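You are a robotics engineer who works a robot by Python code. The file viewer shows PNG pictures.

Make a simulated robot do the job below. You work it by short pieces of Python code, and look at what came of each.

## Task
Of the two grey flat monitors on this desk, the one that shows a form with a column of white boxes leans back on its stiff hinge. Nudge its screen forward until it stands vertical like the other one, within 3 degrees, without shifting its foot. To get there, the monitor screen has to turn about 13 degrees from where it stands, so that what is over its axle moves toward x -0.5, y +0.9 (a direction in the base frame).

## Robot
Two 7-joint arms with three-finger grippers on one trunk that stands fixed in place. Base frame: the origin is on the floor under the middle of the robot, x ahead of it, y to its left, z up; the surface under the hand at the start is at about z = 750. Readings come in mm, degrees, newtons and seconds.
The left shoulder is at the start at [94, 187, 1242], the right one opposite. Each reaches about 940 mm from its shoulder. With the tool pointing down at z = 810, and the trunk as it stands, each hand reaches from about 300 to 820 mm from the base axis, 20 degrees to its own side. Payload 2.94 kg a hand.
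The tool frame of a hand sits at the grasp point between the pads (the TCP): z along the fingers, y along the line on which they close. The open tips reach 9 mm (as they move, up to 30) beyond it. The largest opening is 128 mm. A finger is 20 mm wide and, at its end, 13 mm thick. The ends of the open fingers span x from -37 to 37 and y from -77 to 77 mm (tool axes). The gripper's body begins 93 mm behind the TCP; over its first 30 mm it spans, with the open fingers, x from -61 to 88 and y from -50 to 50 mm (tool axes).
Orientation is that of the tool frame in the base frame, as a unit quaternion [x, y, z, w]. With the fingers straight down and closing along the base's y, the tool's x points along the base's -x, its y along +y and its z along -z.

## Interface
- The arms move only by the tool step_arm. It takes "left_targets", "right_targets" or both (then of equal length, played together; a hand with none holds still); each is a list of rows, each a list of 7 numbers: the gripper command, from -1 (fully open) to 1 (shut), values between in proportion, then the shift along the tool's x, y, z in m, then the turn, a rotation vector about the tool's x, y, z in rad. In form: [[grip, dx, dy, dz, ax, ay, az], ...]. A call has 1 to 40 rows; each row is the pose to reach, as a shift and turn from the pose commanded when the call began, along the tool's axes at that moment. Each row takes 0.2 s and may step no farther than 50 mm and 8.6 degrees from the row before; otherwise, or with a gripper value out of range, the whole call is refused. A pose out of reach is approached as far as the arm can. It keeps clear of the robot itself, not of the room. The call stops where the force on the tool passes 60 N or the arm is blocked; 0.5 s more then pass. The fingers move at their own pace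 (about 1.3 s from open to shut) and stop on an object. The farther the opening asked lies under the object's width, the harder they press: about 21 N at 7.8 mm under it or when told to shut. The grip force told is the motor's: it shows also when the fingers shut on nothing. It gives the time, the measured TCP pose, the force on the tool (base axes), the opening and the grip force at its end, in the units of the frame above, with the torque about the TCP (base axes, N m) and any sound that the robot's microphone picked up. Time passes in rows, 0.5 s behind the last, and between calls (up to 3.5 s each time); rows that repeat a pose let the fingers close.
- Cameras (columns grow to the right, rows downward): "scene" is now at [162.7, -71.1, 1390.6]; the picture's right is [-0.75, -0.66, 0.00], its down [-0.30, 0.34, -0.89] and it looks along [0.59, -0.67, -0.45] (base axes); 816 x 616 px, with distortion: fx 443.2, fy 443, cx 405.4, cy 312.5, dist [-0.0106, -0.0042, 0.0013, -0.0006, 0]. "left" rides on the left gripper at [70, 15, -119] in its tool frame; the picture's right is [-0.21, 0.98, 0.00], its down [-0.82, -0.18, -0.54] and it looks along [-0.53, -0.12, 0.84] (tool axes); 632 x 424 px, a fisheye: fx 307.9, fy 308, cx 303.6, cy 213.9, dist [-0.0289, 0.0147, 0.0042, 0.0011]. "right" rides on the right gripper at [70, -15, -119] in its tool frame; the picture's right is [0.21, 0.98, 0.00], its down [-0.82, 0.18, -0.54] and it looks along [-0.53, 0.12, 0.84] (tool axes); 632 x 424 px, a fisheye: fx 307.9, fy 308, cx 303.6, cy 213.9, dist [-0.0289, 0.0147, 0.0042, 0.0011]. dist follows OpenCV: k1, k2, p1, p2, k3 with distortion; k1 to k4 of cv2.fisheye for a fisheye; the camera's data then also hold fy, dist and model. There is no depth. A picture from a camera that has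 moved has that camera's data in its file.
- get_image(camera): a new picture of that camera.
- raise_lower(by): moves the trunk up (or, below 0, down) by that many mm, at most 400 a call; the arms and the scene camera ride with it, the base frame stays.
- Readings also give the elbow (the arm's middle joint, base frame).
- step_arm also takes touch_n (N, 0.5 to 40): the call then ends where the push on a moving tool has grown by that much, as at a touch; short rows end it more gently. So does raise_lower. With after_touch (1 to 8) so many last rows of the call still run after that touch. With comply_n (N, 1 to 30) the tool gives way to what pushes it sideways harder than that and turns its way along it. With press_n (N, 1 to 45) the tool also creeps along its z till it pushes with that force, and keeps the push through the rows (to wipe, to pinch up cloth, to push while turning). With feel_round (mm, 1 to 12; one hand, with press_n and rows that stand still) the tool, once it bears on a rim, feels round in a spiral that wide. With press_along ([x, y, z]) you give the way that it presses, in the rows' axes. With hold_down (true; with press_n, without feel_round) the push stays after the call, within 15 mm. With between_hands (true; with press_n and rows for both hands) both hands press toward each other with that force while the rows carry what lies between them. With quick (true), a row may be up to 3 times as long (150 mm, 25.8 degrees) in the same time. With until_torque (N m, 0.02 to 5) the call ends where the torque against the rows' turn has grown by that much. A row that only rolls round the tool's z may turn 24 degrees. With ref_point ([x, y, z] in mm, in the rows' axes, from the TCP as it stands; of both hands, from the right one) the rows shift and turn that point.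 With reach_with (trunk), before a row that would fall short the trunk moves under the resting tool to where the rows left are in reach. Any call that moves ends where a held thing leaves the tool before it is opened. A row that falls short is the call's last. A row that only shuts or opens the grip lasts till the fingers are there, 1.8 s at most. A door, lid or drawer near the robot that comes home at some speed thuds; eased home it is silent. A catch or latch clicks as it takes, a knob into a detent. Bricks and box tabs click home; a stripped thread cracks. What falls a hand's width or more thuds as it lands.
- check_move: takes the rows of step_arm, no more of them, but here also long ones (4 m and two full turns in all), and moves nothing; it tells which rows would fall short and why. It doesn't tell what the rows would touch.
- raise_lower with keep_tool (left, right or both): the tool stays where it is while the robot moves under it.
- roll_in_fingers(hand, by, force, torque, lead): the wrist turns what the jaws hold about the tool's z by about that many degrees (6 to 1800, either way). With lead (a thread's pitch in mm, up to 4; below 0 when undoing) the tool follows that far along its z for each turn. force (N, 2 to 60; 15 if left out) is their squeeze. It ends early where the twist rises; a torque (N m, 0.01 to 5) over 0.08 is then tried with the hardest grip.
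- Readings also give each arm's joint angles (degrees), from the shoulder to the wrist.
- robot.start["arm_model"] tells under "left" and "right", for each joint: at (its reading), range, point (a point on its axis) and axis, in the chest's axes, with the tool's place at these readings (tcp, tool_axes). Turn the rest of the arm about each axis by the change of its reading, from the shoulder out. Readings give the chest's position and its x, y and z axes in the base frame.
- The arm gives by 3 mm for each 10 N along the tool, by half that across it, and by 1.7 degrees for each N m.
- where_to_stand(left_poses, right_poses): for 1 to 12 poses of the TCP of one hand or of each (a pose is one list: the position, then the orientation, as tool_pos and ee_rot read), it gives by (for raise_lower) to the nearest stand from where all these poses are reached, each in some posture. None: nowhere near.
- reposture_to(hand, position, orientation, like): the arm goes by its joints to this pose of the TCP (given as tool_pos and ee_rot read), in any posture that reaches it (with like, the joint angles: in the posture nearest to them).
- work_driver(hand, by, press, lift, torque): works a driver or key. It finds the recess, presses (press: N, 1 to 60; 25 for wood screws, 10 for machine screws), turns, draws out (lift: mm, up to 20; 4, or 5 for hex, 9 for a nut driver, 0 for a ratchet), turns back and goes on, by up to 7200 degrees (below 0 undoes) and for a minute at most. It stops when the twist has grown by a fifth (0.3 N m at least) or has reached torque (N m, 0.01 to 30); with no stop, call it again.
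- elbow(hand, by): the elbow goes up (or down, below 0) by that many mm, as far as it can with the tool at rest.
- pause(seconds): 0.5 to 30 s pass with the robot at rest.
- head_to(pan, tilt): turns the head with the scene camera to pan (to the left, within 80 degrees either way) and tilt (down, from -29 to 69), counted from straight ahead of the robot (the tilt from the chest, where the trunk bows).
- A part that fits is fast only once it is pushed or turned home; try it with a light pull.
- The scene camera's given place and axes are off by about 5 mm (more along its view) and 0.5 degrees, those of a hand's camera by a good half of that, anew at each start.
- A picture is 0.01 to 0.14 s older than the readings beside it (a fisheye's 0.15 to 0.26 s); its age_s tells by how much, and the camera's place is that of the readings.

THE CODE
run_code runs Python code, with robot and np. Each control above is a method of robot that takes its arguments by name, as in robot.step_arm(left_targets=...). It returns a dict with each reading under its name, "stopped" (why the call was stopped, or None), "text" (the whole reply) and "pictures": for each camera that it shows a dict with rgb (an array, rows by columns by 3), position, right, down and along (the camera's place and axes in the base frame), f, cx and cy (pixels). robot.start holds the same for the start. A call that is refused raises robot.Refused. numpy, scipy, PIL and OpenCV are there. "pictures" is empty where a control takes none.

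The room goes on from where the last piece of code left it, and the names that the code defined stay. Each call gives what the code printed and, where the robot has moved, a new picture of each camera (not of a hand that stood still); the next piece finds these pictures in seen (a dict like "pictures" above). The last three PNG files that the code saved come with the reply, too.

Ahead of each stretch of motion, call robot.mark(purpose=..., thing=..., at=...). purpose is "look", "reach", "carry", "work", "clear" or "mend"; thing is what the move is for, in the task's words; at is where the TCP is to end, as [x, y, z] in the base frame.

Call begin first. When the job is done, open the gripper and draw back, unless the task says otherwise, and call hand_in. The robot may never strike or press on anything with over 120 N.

Request:
begin()

```text
The code runs in /workdir/runs/start0.
time_s: 0.0
left_tool_pos: [486.6, -39.6, 1375.3]
left_ee_rot: [-0.001, 1.0, 0.0, 0.0]
left_ft_force: [0.1, 0.2, 0.1]
left_ft_torque: [-0.04, -0.02, 0.0]
left_grip_width: 128.0
left_grasp_force: 0.1
left_joint angles: [148.1, 45.4, -67.9, 77.4, -58.1, 115.2, -104.6]
left_elbow: [385.1, 241.6, 1456.7]
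right_tool_pos: [385.9, -494.6, 1300.2]
right_ee_rot: [0.0, 1.0, 0.0, 0.0]
right_ft_force: [0.1, -0.8, 0.0]
right_ft_torque: [-0.02, 0.0, 0.01]
right_grip_width: 128.1
right_grasp_force: 0.0
right_joint angles: [59.5, 136.8, -24.9, 91.9, 130.9, -101.5, 0.2]
right_elbow: [58.4, -470.5, 1451.3]
trunk travel left (down, up): [-430.0, 117.0]
chest position: [49.7, 0.1, 1221.5]
chest axes: [[0.896, 0.0, -0.4441], [0.0, 1.0, 0.0], [0.4441, 0.0, 0.896]]
head pan, tilt: [-48.6, 26.9]
at 0 s; pictures: scene, right, left
```

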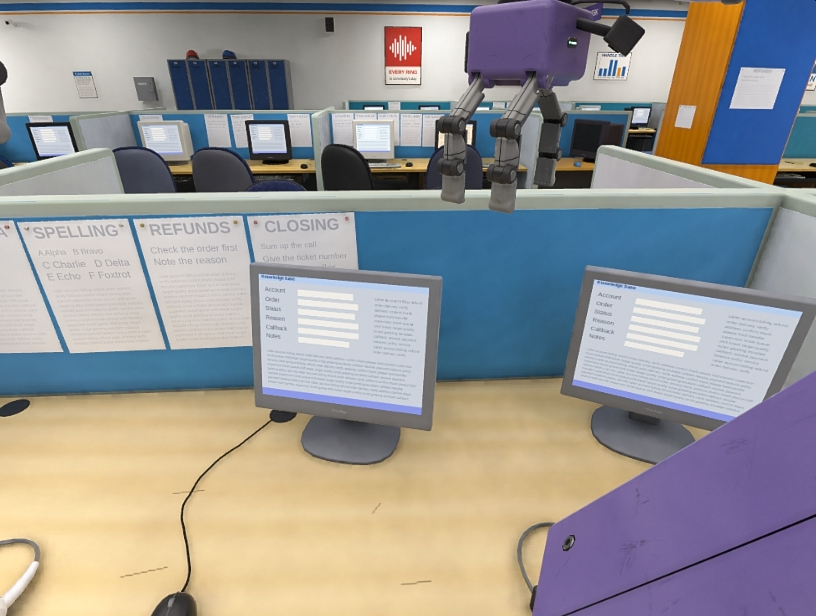

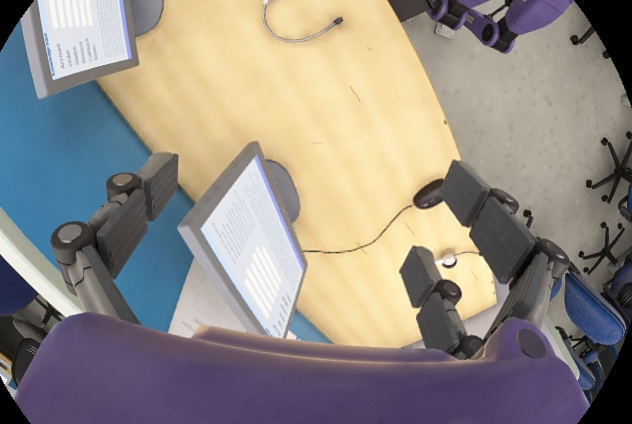

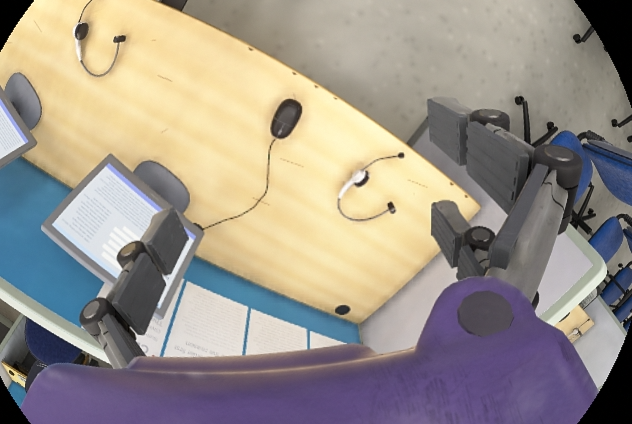

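```python
from PIL import Image
import cv2, json
P=robot.start['pictures']
for k,p in P.items():
    print(k,{a:(b if a!='rgb' else b.shape) for a,b in p.items()})
    Image.fromarray(p['rgb']).save(f'{k}0.png')
print({k:v for k,v in robot.start.items() if k not in('pictures','text')})
def crop(p,box,s,name):
    im=Image.fromarray(p['rgb']).crop(box); im=im.resize((im.width*s,im.height*s),Image.BICUBIC); im.save(name)
crop(P['scene'],(230,240,470,480),5,'a.png')
crop(P['scene'],(540,240,816,480),4,'b.png')
crop(P['right'],(150,120,350,350),5,'c.png')
```

```text
scene {'position': array([ 162.7,  -71.1, 1390.6]), 'right': array([-0.75  , -0.6614,  0.    ]), 'down': array([-0.2991,  0.3392, -0.8919]), 'along': array([ 0.5899, -0.6689, -0.4523]), 'f': 443.2, 'cx': 405.4, 'cy': 312.5, 'fy': 443.0, 'dist': array([-0.0106, -0.0042,  0.0013, -0.0006,  0.    ]), 'model': 'radial', 'age_s': 0.118, 'rgb': (616, 816, 3)}
right {'position': array([ 316.5, -509. , 1418.9]), 'right': array([-0.2147,  0.9766,  0.    ]), 'down': array([0.822 , 0.1808, 0.5399]), 'along': array([ 0.5273,  0.1159, -0.8417]), 'f': 307.9, 'cx': 303.6, 'cy': 213.9, 'fy': 308.0, 'dist': array([-0.0289,  0.0147,  0.0042,  0.0011]), 'model': 'fisheye', 'age_s': 0.2, 'rgb': (424, 632, 3)}
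left {'position': array([ 415.3,  -24.5, 1494.2]), 'right': array([2.144e-01, 9.768e-01, 2.000e-04]), 'down': array([ 0.8213, -0.1804,  0.5412]), 'along': array([ 0.5287, -0.1159, -0.8408]), 'f': 307.9, 'cx': 303.6, 'cy': 213.9, 'fy': 308.0, 'dist': array([-0.0289,  0.0147,  0.0042,  0.0011]), 'model': 'fisheye', 'age_s': 0.219, 'rgb': (424, 632, 3)}
{'stopped': None, 'time_s': 0.0, 'left_tool_pos': [486.6, -39.6, 1375.3], 'left_ee_rot': [-0.001, 1.0, 0.0, 0.0], 'left_ft_force': [0.1, 0.2, 0.1], 'left_ft_torque': [-0.04, -0.02, 0.0], 'left_grip_width': 128.0, 'left_grasp_force': 0.1, 'left_joint angles': [148.1, 45.4, -67.9, 77.4, -58.1, 115.2, -104.6], 'left_elbow': [385.1, 241.6, 1456.7], 'right_tool_pos': [385.9, -494.6, 1300.2], 'right_ee_rot': [0.0, 1.0, 0.0, 0.0], 'right_ft_force': [0.1, -0.8, 0.0], 'right_ft_torque': [-0.02, 0.0, 0.01], 'right_grip_width': 128.1, 'right_grasp_force': 0.0, 'right_joint angles': [59.5, 136.8, -24.9, 91.9, 130.9, -101.5, 0.2], 'right_elbow': [58.4, -470.5, 1451.3], 'trunk travel left (down, up)': [-430.0, 117.0], 'chest position': [49.7, 0.1, 1221.5], 'chest axes': [[0.896, 0.0, -0.4441], [0.0, 1.0, 0.0], [0.4441, 0.0, 0.896]], 'head pan, tilt': [-48.6, 26.9], 'arm_model': {'left': {'at': [148.11, 45.35, -67.89, 77.41, -58.14, 115.16, -104.55], 'range': [[-66.0, 170.0], [-23.0, 147.0], [-147.0, 147.0], [2.0, 144.0], [-164.0, 164.0], [-115.0, 115.0], [-172.0, 172.0]], 'point': [[20.0, 125.6, 0.0], [31.4, 186.8, 38.1], [82.3, 211.9, 131.4], [198.2, 240.7, 358.7], [214.6, 160.0, 434.5], [218.0, -40.1, 544.7], [242.5, -40.1, 495.4]], 'axis': [[0.0, -0.9553, -0.2955], [-0.8491, -0.1561, 0.5046], [-0.4657, -0.2297, -0.8546], [0.8805, -0.2169, -0.4215], [-0.0151, 0.8759, -0.4822], [0.8672, 0.2515, 0.4297], [-0.444, 0.0003, 0.896]], 'slides':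 [False, False, False, False, False, False, False], 'tcp': [323.7, -40.2, 331.5], 'tool_axes': [[-0.896, -0.0002, -0.444], [-0.0001, 1.0, -0.0003], [0.444, -0.0003, -0.896]]}, 'right': {'at': [59.5, 136.78, -24.9, 91.88, 130.85, -101.46, 0.17], 'range': [[-66.0, 170.0], [-23.0, 147.0], [-147.0, 147.0], [2.0, 144.0], [-164.0, 164.0], [-115.0, 115.0], [-172.0, 172.0]], 'point': [[20.0, -125.7, 0.0], [38.6, -195.5, 10.1], [-7.9, -278.1, 64.4], [-92.0, -471.6, 210.6], [-19.6, -495.0, 292.7], [160.7, -494.5, 433.0], [185.2, -494.5, 383.7]], 'axis': [[0.0, -0.9553, 0.2955], [-0.5076, -0.2546, -0.8231], [-0.4255, -0.7567, 0.4964], [-0.4658, 0.6534, 0.5967], [0.7894, 0.0022, 0.6138], [0.0023, -1.0, 0.0006], [0.4448, 0.0005, -0.8956]], 'slides': [False, False, False, False, False, False, False], 'tcp': [266.6, -494.4, 219.8], 'tool_axes': [[-0.8956, 0.0006, -0.4448], [0.0003, 1.0, 0.0007], [0.4448, 0.0005, -0.8956]]}}}
at 0 s; pictures: a.png, b.png, c.png
```

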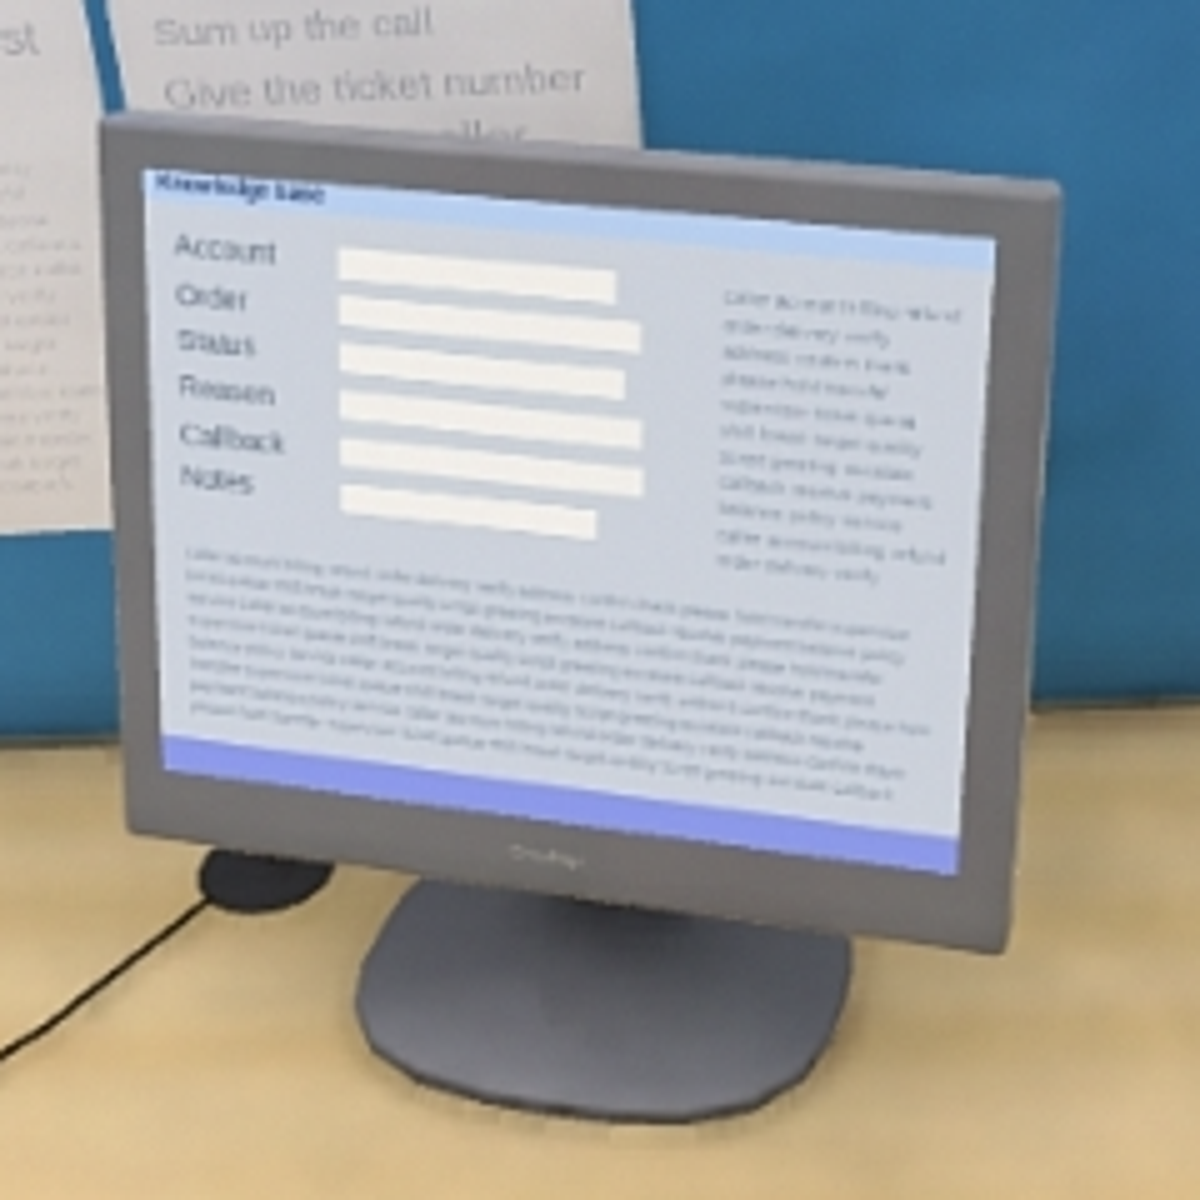

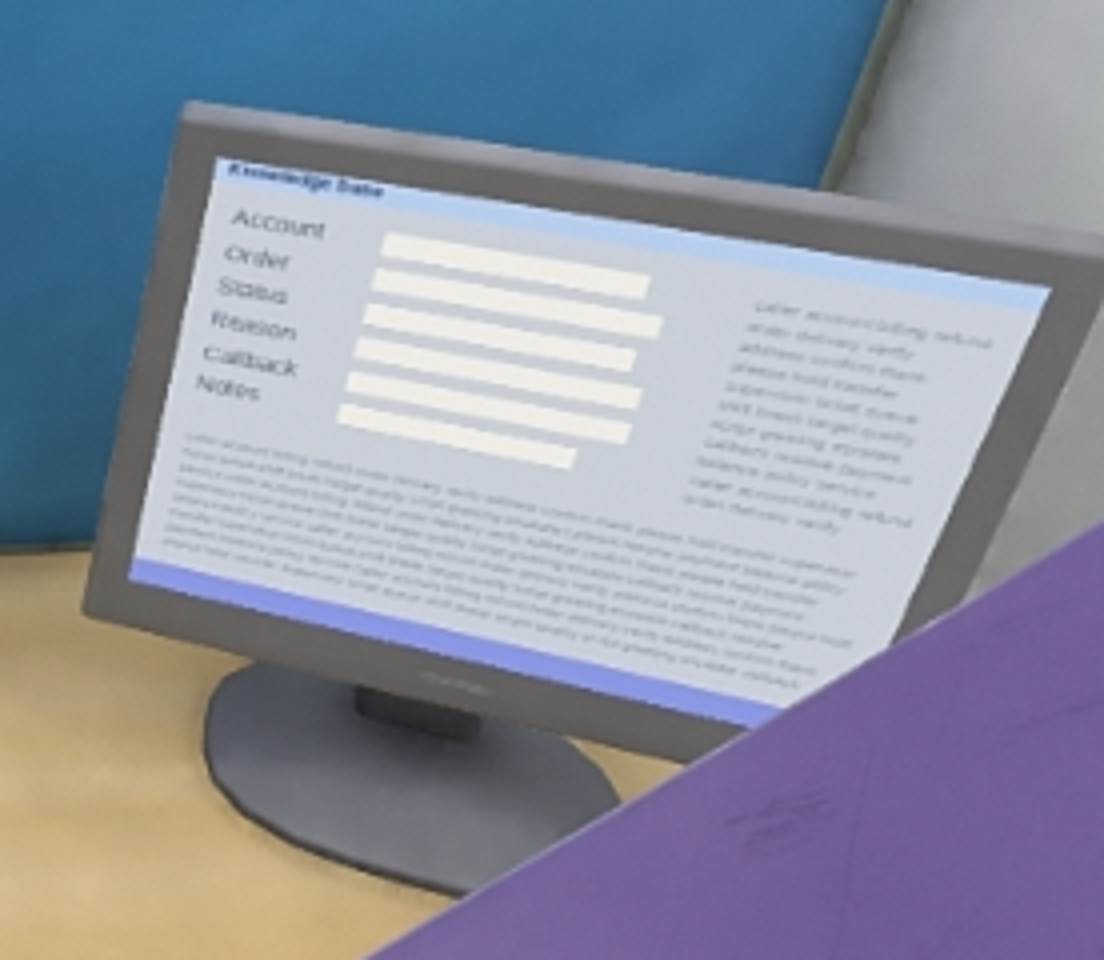

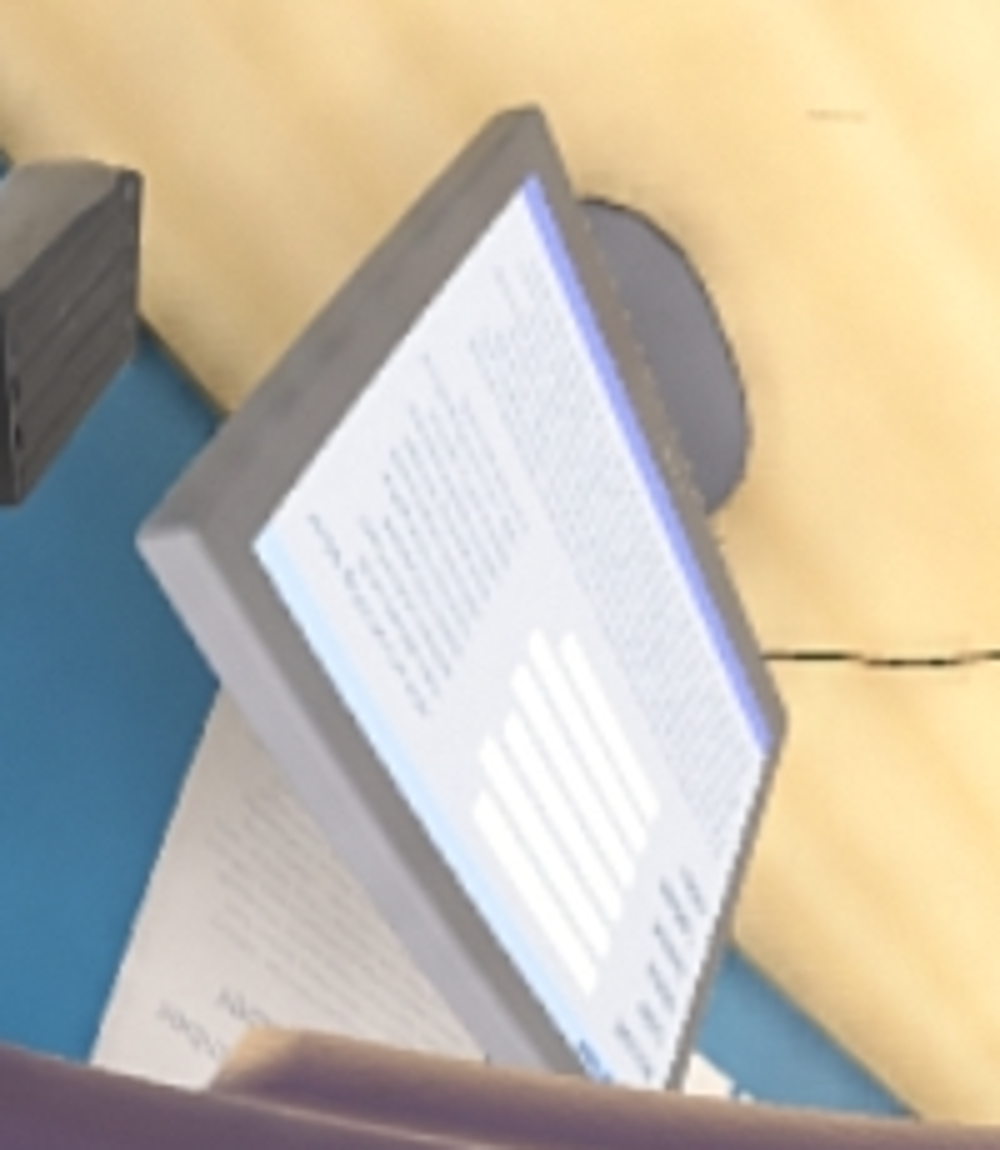

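```python
crop(P['left'],(20,140,220,330),6,'a.png')
crop(P['right'],(10,0,180,110),6,'b.png')
crop(P['left'],(0,60,70,180),8,'c.png')
def R_of(p): 
    R=np.array([p['right'],p['down'],p['along']],float).T
    u,s,vt=np.linalg.svd(R); return u@vt
def K_of(p): return np.array([[p['f'],0,p['cx']],[0,p['fy'],p['cy']],[0,0,1.]])
def ray(p,uv):
    uv=np.array(uv,float).reshape(-1,1,2)
    if p['model']=='fisheye': n=cv2.fisheye.undistortPoints(uv,K_of(p),np.array(p['dist'],float))
    else: n=cv2.undistortPoints(uv,K_of(p),np.array(p['dist'],float))
    n=n.reshape(-1,2); d=np.c_[n,np.ones(len(n))]@R_of(p).T
    d/=np.linalg.norm(d,axis=1)[:,None]
    return d if len(d)>1 else d[0]
def proj(p,X):
    X=np.array(X,float).reshape(-1,3); c=(X-p['position'])@R_of(p)
    if p['model']=='fisheye':
        r=np.hypot(c[:,0],c[:,1]); th=np.arctan2(r,c[:,2]); k=p['dist']
        td=th*(1+k[0]*th**2+k[1]*th**4+k[2]*th**6+k[3]*th**8)
        return np.c_[p['f']*td*c[:,0]/r+p['cx'],p['fy']*td*c[:,1]/r+p['cy']]
    return cv2.projectPoints(c,np.zeros(3),np.zeros(3),K_of(p),np.array(p['dist'],float))[0].reshape(-1,2)
def tri(obs):
    A=np.zeros((3,3));b=np.zeros(3)
    for p,uv in obs:
        d=ray(p,uv);M=np.eye(3)-np.outer(d,d);A+=M;b+=M@p['position']
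    X=np.linalg.solve(A,b)
    return X,[np.round(proj(p,X)[0]-uv,1) for p,uv in obs]
def onz(p,uv,z):
    d=ray(p,uv); return p['position']+d*(z-p['position'][2])/d[2]
def un(box,s,x,y): return (box[0]+(x+.5)/s-.5, box[1]+(y+.5)/s-.5)
S=P['scene'];Rr=P['right'];L=P['left']
sA=[un((230,240),5,*q) for q in [(143,169),(996,240),(957,875),(165,769)]]
rA=[None,un((150,120),5,252,545),un((150,120),5,535,173),un((150,120),5,773,742)]
for i in (1,2,3): print(tri([(S,sA[i]),(Rr,rA[i])]))
def vp(p,a,b,c,d):
    n1=np.cross(ray(p,a),ray(p,b));n2=np.cross(ray(p,c),ray(p,d));v=np.cross(n1,n2);return v/np.linalg.norm(v)
print(vp(S,sA[0],sA[1],sA[3],sA[2]),vp(S,sA[0],sA[3],sA[1],sA[2]))
sB=[un((540,240),4,*q) for q in [(218,156),(1050,288),(890,645),(128,580),(752,729)]]
print(vp(S,sB[0],sB[1],sB[3],sB[4]),vp(S,sB[0],sB[3],sB[1],sB[2]))
```

```text
(array([ 571.38466524, -594.35704082, 1098.92531851]), [array([0.9, 0.6]), array([0.2, 1.3])])
(array([ 545.53244278, -549.56383406,  878.13382148]), [array([1.1, 0.6]), array([0.2, 1.1])])
(array([ 807.62953276, -399.26518938,  877.56924841]), [array([0.8, 0.8]), array([0.1, 0.9])])
[0.86440959 0.50276222 0.00511957] [-0.10543886  0.19043642 -0.97602081]
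[0.95385417 0.30013139 0.00913023] [ 0.00133067  0.01126487 -0.99993566]
at 0 s; pictures: a.png, b.png, c.png
```

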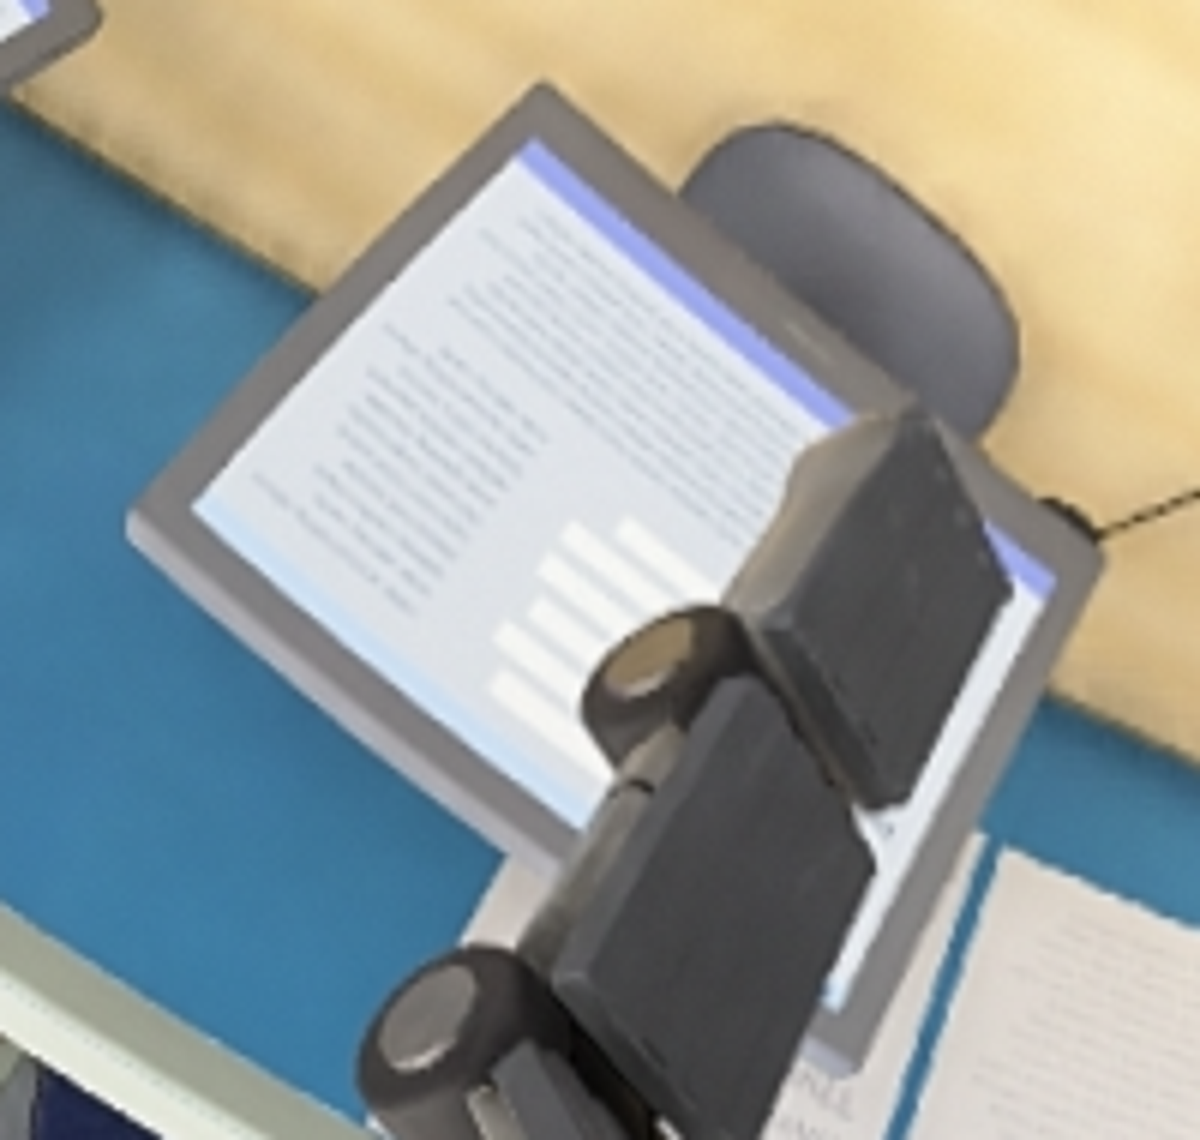

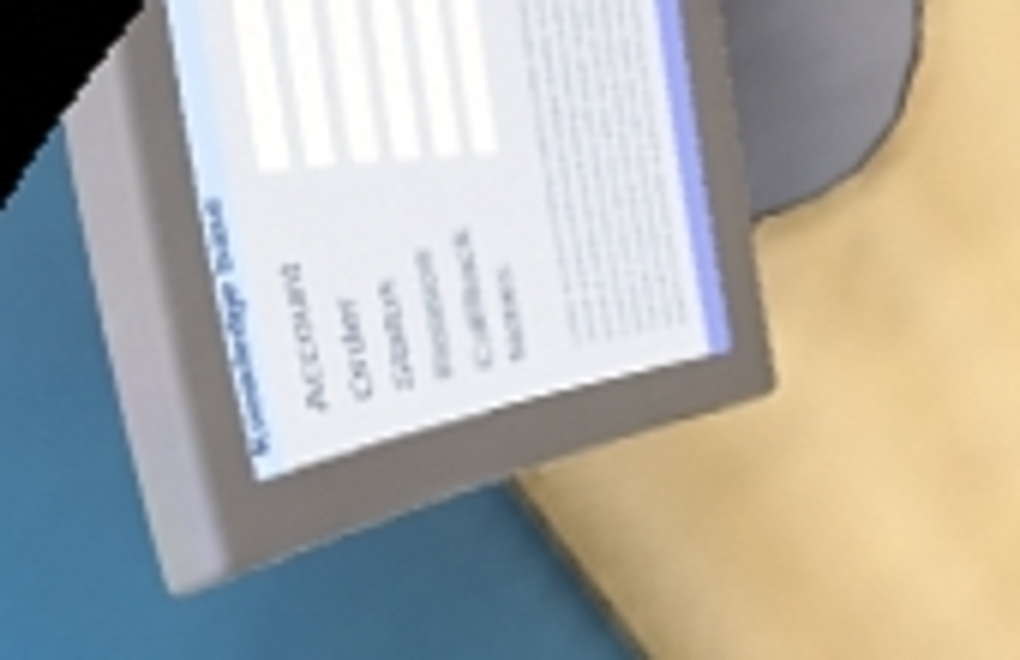

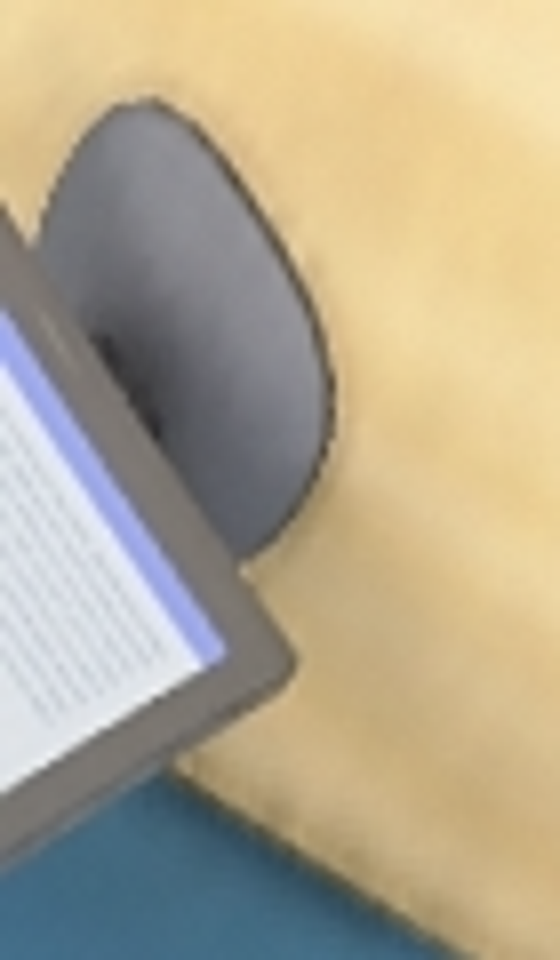

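```python
from scipy.optimize import least_squares
from scipy.spatial.transform import Rotation as Rot
lA=[un((20,140),6,*q) for q in [(836,1012),(191,508),(534,137),(1057,580)]]
for i in range(4):
    o=[(S,sA[i]),(L,lA[i])]+([(Rr,rA[i])] if rA[i] else [])
    print(i,tri(o))
def frame(yaw,t):
    u=np.array([np.cos(yaw),np.sin(yaw),0]);n0=np.array([-np.sin(yaw),np.cos(yaw),0]);z=np.array([0,0,1.])
    v=z*np.cos(t)-n0*np.sin(t);n=n0*np.cos(t)+z*np.sin(t)
    return u,v,n
def corners(x):
    c=x[:3];u,v,n=frame(x[3],x[4]);w,h=x[5]/2,x[6]/2
    return np.array([c+u*w+v*h,c-u*w+v*h,c-u*w-v*h,c+u*w-v*h])
def res(x):
    C=corners(x);r=[]
    for p,o in((S,sA),(L,lA),(Rr,rA)):
        for i in range(4):
            if o[i] is not None: r+=list(proj(p,C[i])[0]-o[i])
    return r
fit=least_squares(res,[690,-497,990,.52,.22,300,226]);xA=fit.x
print(xA,np.degrees(xA[3:5]),np.round(fit.fun,1))
u,v,n=frame(*xA[3:5]);cA=xA[:3]
def onplane(p,uv,c,n):
    d=ray(p,uv);return p['position']+d*((c-p['position'])@n)/(d@n)
def loc(X): return np.round([(X-cA)@u,(X-cA)@v,(X-cA)@n],1)
for q in [(101,127),(1060,198),(1004,953),(128,832)]:
    X=onplane(S,un((230,240),5,*q),cA,n);print('bezel',X.round(),loc(X))
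# top back corner
for a,b in [((1058,182),(137,540)),((1060,198),(185,530))]:
    X,e=tri([(S,un((230,240),5,*a)),(Rr,un((150,120),5,*b))]);print('tc',X.round(),loc(X),e)
# foot
for q in [(357,1000),(375,1050),(450,1090),(560,1115),(690,1122),(760,1105),(805,1075),(850,980),(850,940),(415,885),(375,940)]:
    X=onz(S,un((230,240),5,*q),752);n0=frame(xA[3],0)[2];print('foot',X.round(),np.round([(X-cA)@u,(X-cA)@n0]))
# partition
for q in [(0,396),(240,389),(440,381),(560,377)]: print('part',onz(S,q,750).round())
for q in [(96,81),(178,184),(298,309),(332,343)]: print('partR',onz(Rr,q,750).round())
for q in [(22,157),(72,188),(195,256),(358,323)]: print('partL',onz(L,q,750).round())
# monitor B
rB=[un((10,0),6,258,481),un((10,0),6,731,351)]
print(tri([(S,sB[0]),(Rr,rB[0])]),tri([(S,sB[3]),(Rr,rB[1]),(L,un((0,60),8,226,656))]))
```

```text
0 (array([ 836.64779067, -444.35799707, 1100.21062774]), [array([ 0.1, -0.2]), array([ 0.1, -0.1])])
1 (array([ 573.02074333, -595.50102335, 1099.26338398]), [array([ 0.5, -0. ]), array([ 0.3, -1.3]), array([-0.7,  2.2])])
2 (array([ 546.01825073, -550.17316339,  879.33247632]), [array([ 1.1, -0.2]), array([ 0.5, -0.9]), array([-0.3,  1.5])])
3 (array([ 808.57656821, -399.71193475,  877.72249867]), [array([0.7, 0.4]), array([ 0.2, -0.6]), array([-0.1,  1.2])])
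[ 6.90782077e+02 -4.97093017e+02  9.88726859e+02  5.20504361e-01
  2.25247617e-01  3.03541232e+02  2.28094877e+02] [29.8227031 12.9057378] [ 0.3  0.3  0.8 -0.   1.   0.4  0.3  0.2  0.1 -0.6  0.1 -1.7  0.8 -1.
  0.4 -0.3 -0.2  1.9 -0.3  1.4 -0.2  1.5]
bezel [ 851. -438. 1114.] [167.9 128.3  -0. ]
bezel [ 557. -607. 1115.] [-170.5  129.4   -0. ]
bezel [ 529. -553.  851.] [-168.3 -141.2   -0. ]
bezel [ 821. -386.  850.] [ 168.7 -141.8    0. ]
tc [ 568. -623. 1111.] [-169.1  130.1  -20. ] [array([1. , 0.8]), array([0.2, 1.6])]
tc [ 558. -609. 1114.] [-170.8  128.6   -2.4] [array([0.3, 0.3]), array([0.1, 0.5])]
foot [ 777. -446.  752.] [100.   2.]
foot [ 748. -434.  752.] [82. 26.]
foot [ 709. -440.  752.] [45. 41.]
foot [ 668. -459.  752.] [-1. 44.]
foot [ 628. -490.  752.] [-51.  38.]
foot [ 614. -514.  752.] [-75.  24.]
foot [ 612. -537.  752.] [-88.   5.]
foot [ 634. -587.  752.] [-94. -50.]
foot [ 650. -605.  752.] [-89. -74.]
foot [ 816. -506.  752.] [104. -70.]
foot [ 800. -473.  752.] [107. -33.]
part [1428.  -64.  750.]
part [1027. -455.  750.]
part [ 689. -796.  750.]
part [  475. -1007.   750.]
partR [  463. -1005.   750.]
partR [ 716. -754.  750.]
partR [1111. -354.  750.]
partR [1294. -181.  750.]
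partL [  427. -1067.   750.]
partL [ 611. -876.  750.]
partL [ 969. -518.  750.]
partL [1440.  -25.  750.]
(array([ 388.39125162, -827.99276709, 1093.73297733]), [array([0.5, 0. ]), array([0.2, 0.5])]) (array([ 390.68227875, -831.65495019,  867.58838325]), [array([ 0.7, -1.5]), array([-0.8,  1.6]), array([ 0.9, -1.7])])
at 0 s; pictures: none, as the robot has not moved
```

```python
# twin fit
lB=un((0,60),8,226,656)
def resB(x):
    C=corners(np.r_[x,xA[5:]]);r=[]
    for p,i,o in((S,0,sB[0]),(S,1,sB[1]),(S,3,sB[3]),(Rr,0,rB[0]),(Rr,3,rB[1]),(L,3,lB)):
        r+=list(proj(p,C[i])[0]-o)
    return r
fb=least_squares(resB,[245,-875,980,.3,0]);xB=fb.x;print(xB,np.degrees(xB[3:]),fb.fun.round(1))
uB,vB,nB=frame(xB[3],0)
for q in [(205,745),(215,780),(250,822),(310,855),(380,878),(460,897),(620,800),(575,745),(255,662),(215,700)]:
    X=onz(S,un((540,240),4,*q),752);print('footB',np.round([(X-xB[:3])@uB,(X-xB[:3])@nB]))
for q in [(358,718),(472,740)]:
    X=onz(S,un((540,240),4,*q),772);print('neckB',np.round([(X-xB[:3])@uB,(X-xB[:3])@nB]))
pn=np.array([.71,-.704,0]);pc=np.array([716,-754,750.])
for q in [(400,211),(400,197),(400,190),(250,213),(250,193)]: print('cap',onplane(S,q,pc,pn).round())
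n0=frame(xA[3],0)[2];Z=np.array([0,0,1.])
topback=cA+129.5*v-21*n;print(topback)
state=dict(robot.start)
def pose(st,h='right'): return np.array(st[h+'_tool_pos'],float),Rot.from_quat(st[h+'_ee_rot'])
def rows(p0,R0,poses,g=-1):
    return [[g,*(R0.inv().apply(p-p0)/1000),*((R0.inv()*R).as_rotvec())] for p,R in poses]
Rd=Rot.from_matrix(np.array([-u,n0,-Z]).T)
p0,R0=pose(state)
for lean in (0,10,20,30):
    Rg=Rot.from_rotvec(-n0*np.radians(lean))*Rd
    pg=topback+n0*(64-18);pg[2]=1100
    r=robot.check_move(right_targets=rows(p0,R0,[(pg-Rg.apply([0,0,60]),Rg),(pg,Rg),(pg+n0*60,Rg)]))
    print(lean,Rg.apply([0,0,1]).round(2),pg.round(),r['text'])
```

```text
[ 2.46405669e+02 -8.81217367e+02  9.75361501e+02  3.15434522e-01
 -1.34934103e-02] [18.07306683 -0.77311546] [-0.   1.3  1.  -0.8  0.7  0.1 -0.   1.1 -0.9  1.4  1.7 -1.9]
footB [ 99. -28.]
footB [92. -2.]
footB [75. 24.]
footB [47. 36.]
footB [15. 39.]
footB [-20.  38.]
footB [-100.  -68.]
footB [ -83. -106.]
footB [  76. -113.]
footB [ 95. -69.]
neckB [ 28. -56.]
neckB [-26. -61.]
cap [ 749. -720. 1173.]
cap [ 749. -720. 1201.]
cap [ 749. -720. 1214.]
cap [ 955. -513. 1174.]
cap [ 951. -517. 1213.]
[ 715.3461168  -539.94486699 1110.26523538]
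0 [ 0.  0. -1.] [ 692. -500. 1100.] right hand would fall short: row 1, 2, 3 (row 1: joint 2 at its end (1 is at the shoulder); short by 54.0 mm and 5.0 degrees; another posture of the arm reaches the last pose; with reach_with the robot looks for a place from which the rows are in reach)
10 [ 0.15  0.09 -0.98] [ 692. -500. 1100.] right hand would fall short: row 1 (row 1: joint 2 at its end (1 is at the shoulder); short by 6.0 mm and 1.0 degrees; another posture of the arm reaches the last pose; with reach_with the robot looks for a place from which the rows are in reach)
20 [ 0.3   0.17 -0.94] [ 692. -500. 1100.] every row is in reach
30 [ 0.43  0.25 -0.87] [ 692. -500. 1100.] every row is in reach
at 0 s; pictures: scene
```

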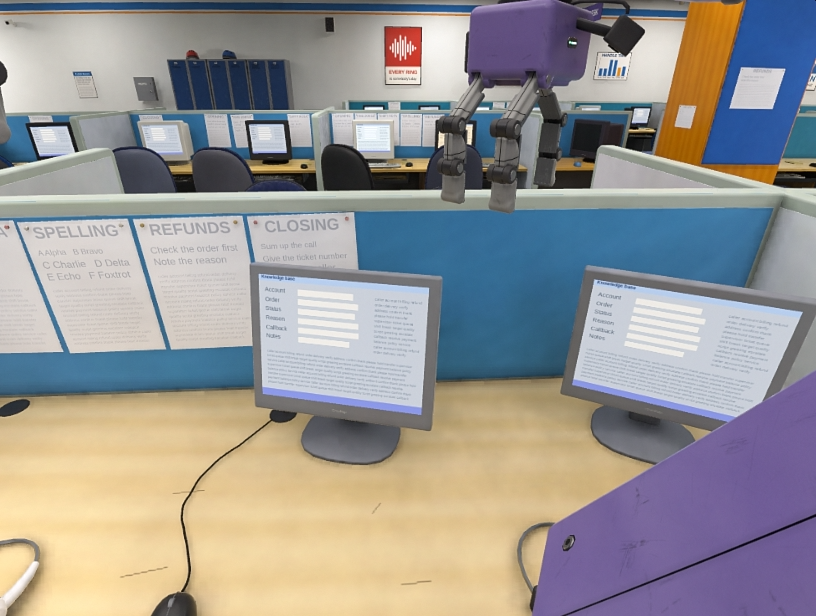

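```python
from scipy.spatial.transform import Slerp
Rg=Rot.from_rotvec(-n0*np.radians(22))*Rd
pg=topback+n0*(64-18);pg[2]=1100
tz=Rg.apply([0,0,1])
ph=pg-tz*55
def ease(N): 
    t=np.arange(1,N+1)/N; return t*t*(3-2*t)
sl=Slerp([0,1],Rot.concatenate([R0,Rg]))
c1=ph-tz*60-u*40
poses=[((1-s)**2*p0+2*s*(1-s)*c1+s*s*ph,sl(s)) for s in ease(12)]
rw=rows(p0,R0,poses)
print(np.linalg.norm(np.diff([p0]+[p for p,_ in poses],axis=0),axis=1).round())
ck=robot.check_move(right_targets=rw);print(ck['text'])
if 'every row' in ck['text']:
    robot.mark(purpose='reach',thing='top edge of the leaning monitor screen',at=pg.round().tolist())
    state=robot.step_arm(right_targets=rw);print(state['text'])
```

```text
[10. 27. 39. 45. 46. 43. 38. 31. 23. 16. 10.  3.]
every row is in reach
time_s: 2.8
left_tool_pos: [486.7, -39.6, 1375.1]
left_ee_rot: [-0.001, 1.0, 0.0, 0.0]
left_ft_force: [0.0, -0.3, 0.2]
left_ft_torque: [0.01, 0.01, -0.01]
left_grip_width: 128.0
left_grasp_force: 0.1
left_joint angles: [147.9, 45.4, -67.9, 77.6, -58.2, 115.0, -104.5]
left_elbow: [383.9, 240.3, 1456.1]
right_tool_pos: [676.1, -510.7, 1150.5]
right_ee_rot: [-0.252, 0.948, 0.049, 0.186]
right_ft_force: [-1.0, 0.5, 0.3]
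right_ft_torque: [-0.02, 0.01, 0.03]
right_grip_width: 127.8
right_grasp_force: 0.0
right_joint angles: [-38.3, 134.8, 48.1, 48.3, 141.6, -72.1, -45.3]
right_elbow: [274.5, -455.3, 1361.7]
right joints allow a turn about the tool's z of: [220.0, -130.0]
trunk travel left (down, up): [-430.0, 117.0]
chest position: [49.0, 0.6, 1223.8]
chest axes: [[0.8966, 0.0, -0.4428], [0.0, 1.0, 0.0], [0.4428, 0.0, 0.8966]]
head pan, tilt: [-48.6, 26.9]
at 3 s; pictures: scene, right
```

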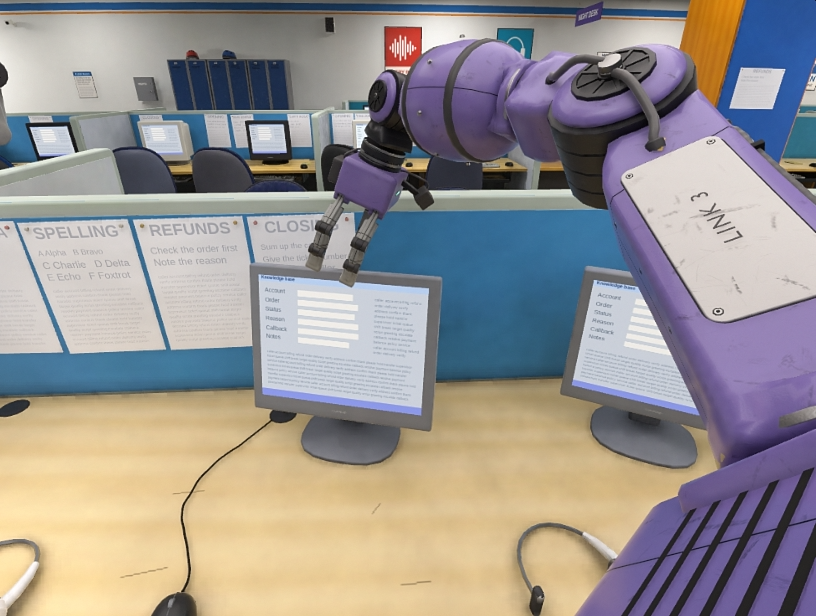

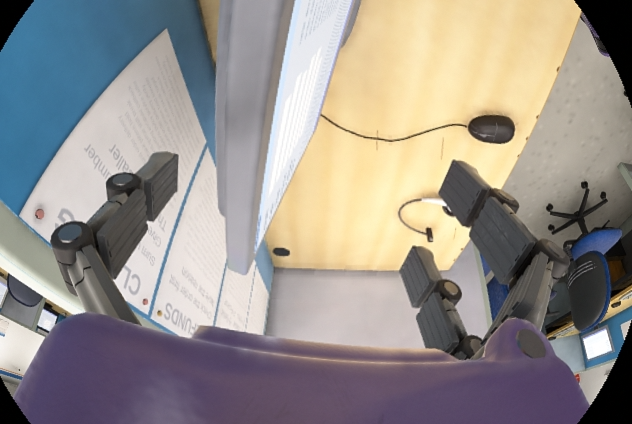

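```python
from PIL import ImageDraw
R1=seen['right'];S1=seen['scene']
def overlay(p,box,s,lines,name):
    im=Image.fromarray(p['rgb']).crop(box); im=im.resize((im.width*s,im.height*s),Image.BICUBIC);d=ImageDraw.Draw(im)
    for a,b,c in lines:
        q=proj(p,np.linspace(a,b,30));q=(q-np.array(box[:2])+.5)*s-.5
        d.line([tuple(x) for x in q],fill=c)
    im.save(name)
M=lambda a,b,c:cA+a*u+b*v+c*n
p1,R_1=pose(state)
th=p1+R_1.apply([0,-64,9])
overlay(R1,(120,0,380,300),4,[(M(-169,129,0),M(169,129,0),'red'),(M(-169,129,-21),M(169,129,-21),'red'),(M(169,129,0),M(169,-141,0),'red'),(th,th+55*tz,'green'),(p1+R_1.apply([-10,-64,9]),p1+R_1.apply([10,-64,9]),'yellow'),(M(-120,100,-40),M(120,100,-40),'blue')],'a.png')
crop(R1,(120,0,380,300),4,'b.png')
crop(S1,(230,140,470,480),4,'c.png')
```

```text
at 3 s; pictures: a.png, b.png, c.png
```

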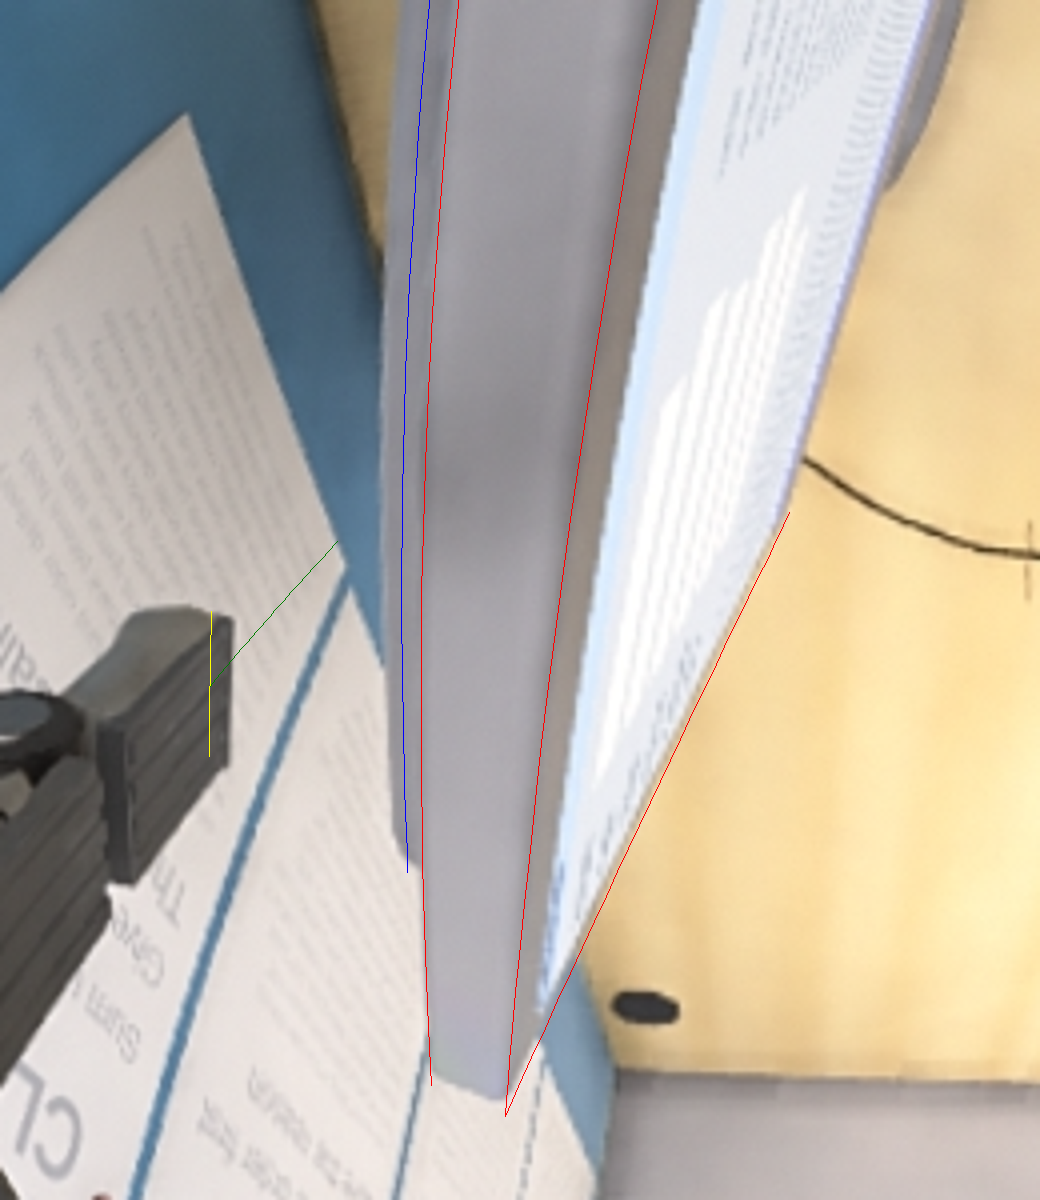

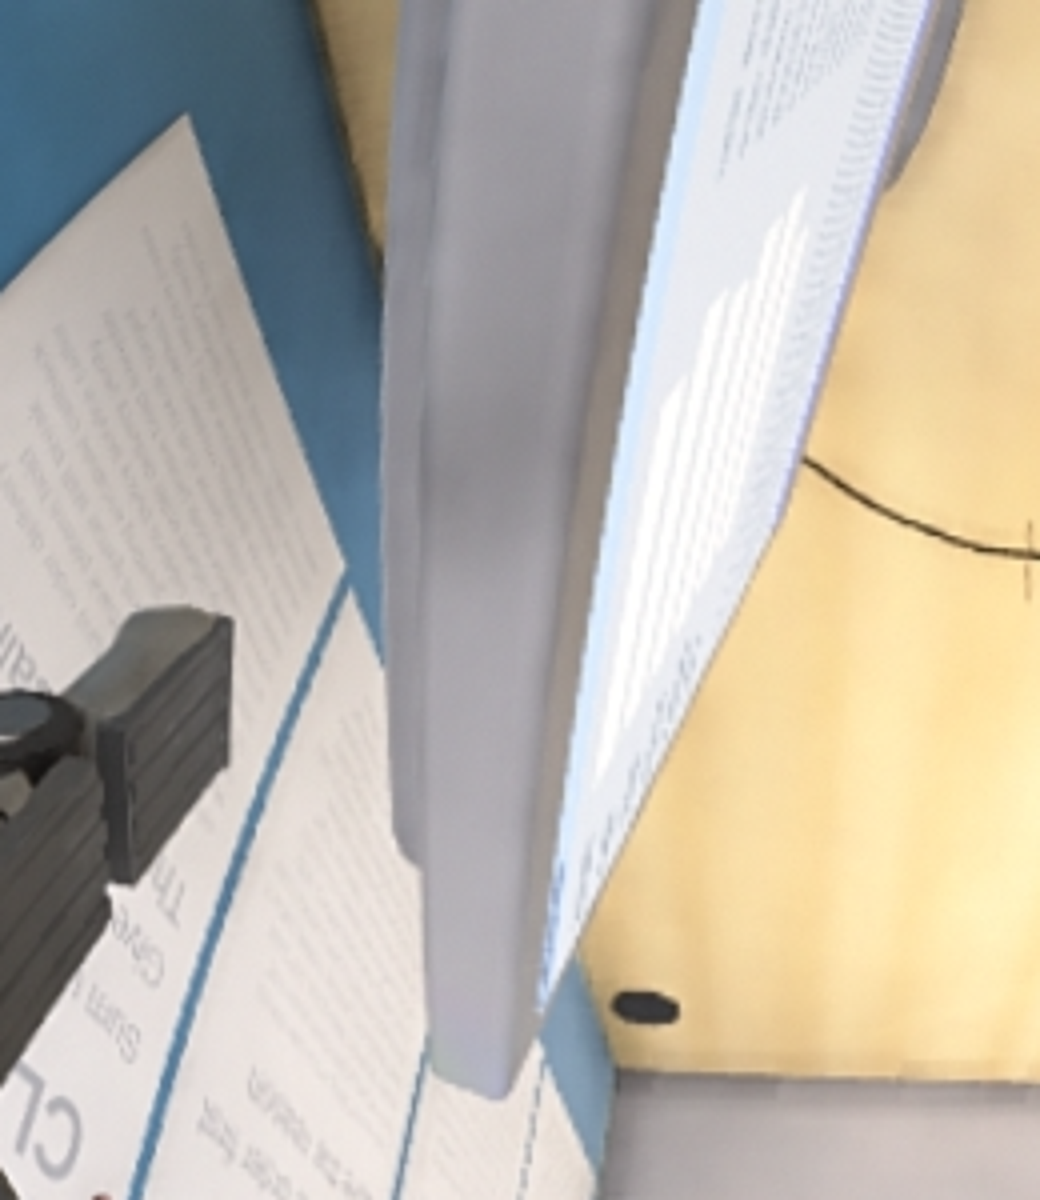

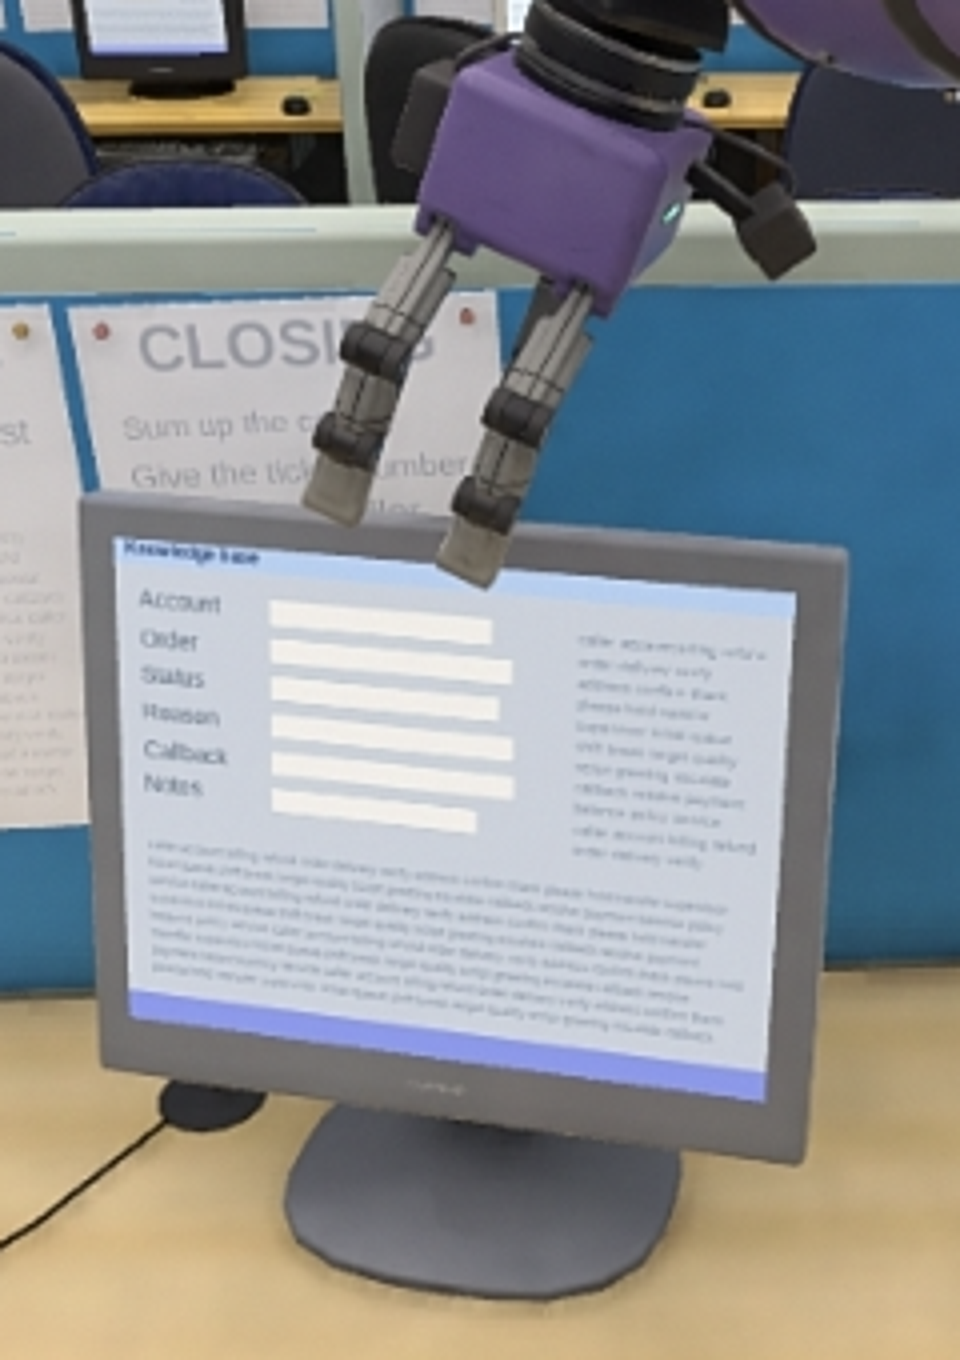

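```python
pc_=topback+n0*64;pc_[2]=1103      # TCP at expected contact
pa=pc_-n0*14
cmd=ph.copy()
poses=[(ph+(pa-ph)*s,Rg) for s in ease(5)]
robot.mark(purpose='reach',thing='back of the top edge of the leaning monitor screen',at=pc_.round().tolist())
poses=[(ph+(pa+np.array([0,0,4])-n0*3-ph)*s,Rg) for s in np.linspace(.2,1,5)]+[(pa+n0*d,Rg) for d in (2,5,8,11,14,17)]
state=robot.step_arm(right_targets=rows(cmd,Rg,poses),touch_n=2.5);print(state['text'])
print((pose(state)[0]-pc_)@n0)
```

```text
time_s: 6.3
left_tool_pos: [486.7, -39.8, 1375.3]
left_ee_rot: [-0.001, 1.0, 0.0, 0.0]
left_ft_force: [0.4, -1.4, 0.6]
left_ft_torque: [-0.01, -0.01, -0.03]
left_grip_width: 128.0
left_grasp_force: 0.0
left_joint angles: [148.0, 45.4, -67.9, 77.5, -58.1, 115.1, -104.5]
left_elbow: [383.9, 240.3, 1456.1]
right_tool_pos: [687.9, -490.8, 1101.9]
right_ee_rot: [-0.251, 0.949, 0.049, 0.187]
right_ft_force: [0.6, -0.1, 0.2]
right_ft_torque: [0.0, -0.02, 0.0]
right_grip_width: 127.9
right_grasp_force: 0.0
right_joint angles: [-44.0, 135.0, 51.6, 52.9, 140.3, -65.4, -42.9]
right_elbow: [282.1, -455.8, 1349.0]
right joints allow a turn about the tool's z of: [220.0, -130.0]
trunk travel left (down, up): [-430.0, 117.0]
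chest position: [48.8, -0.4, 1221.9]
chest axes: [[0.8962, 0.0001, -0.4436], [0.0, 1.0, 0.0001], [0.4436, -0.0001, 0.8962]]
head pan, tilt: [-48.6, 26.9]
stopped in row 10 (right hand): the force on the tool changed by as much as was asked; the commanded pose now lies on the row's line, as far along as the tool got
-7.714021739475805
at 6 s; pictures: scene, right
```

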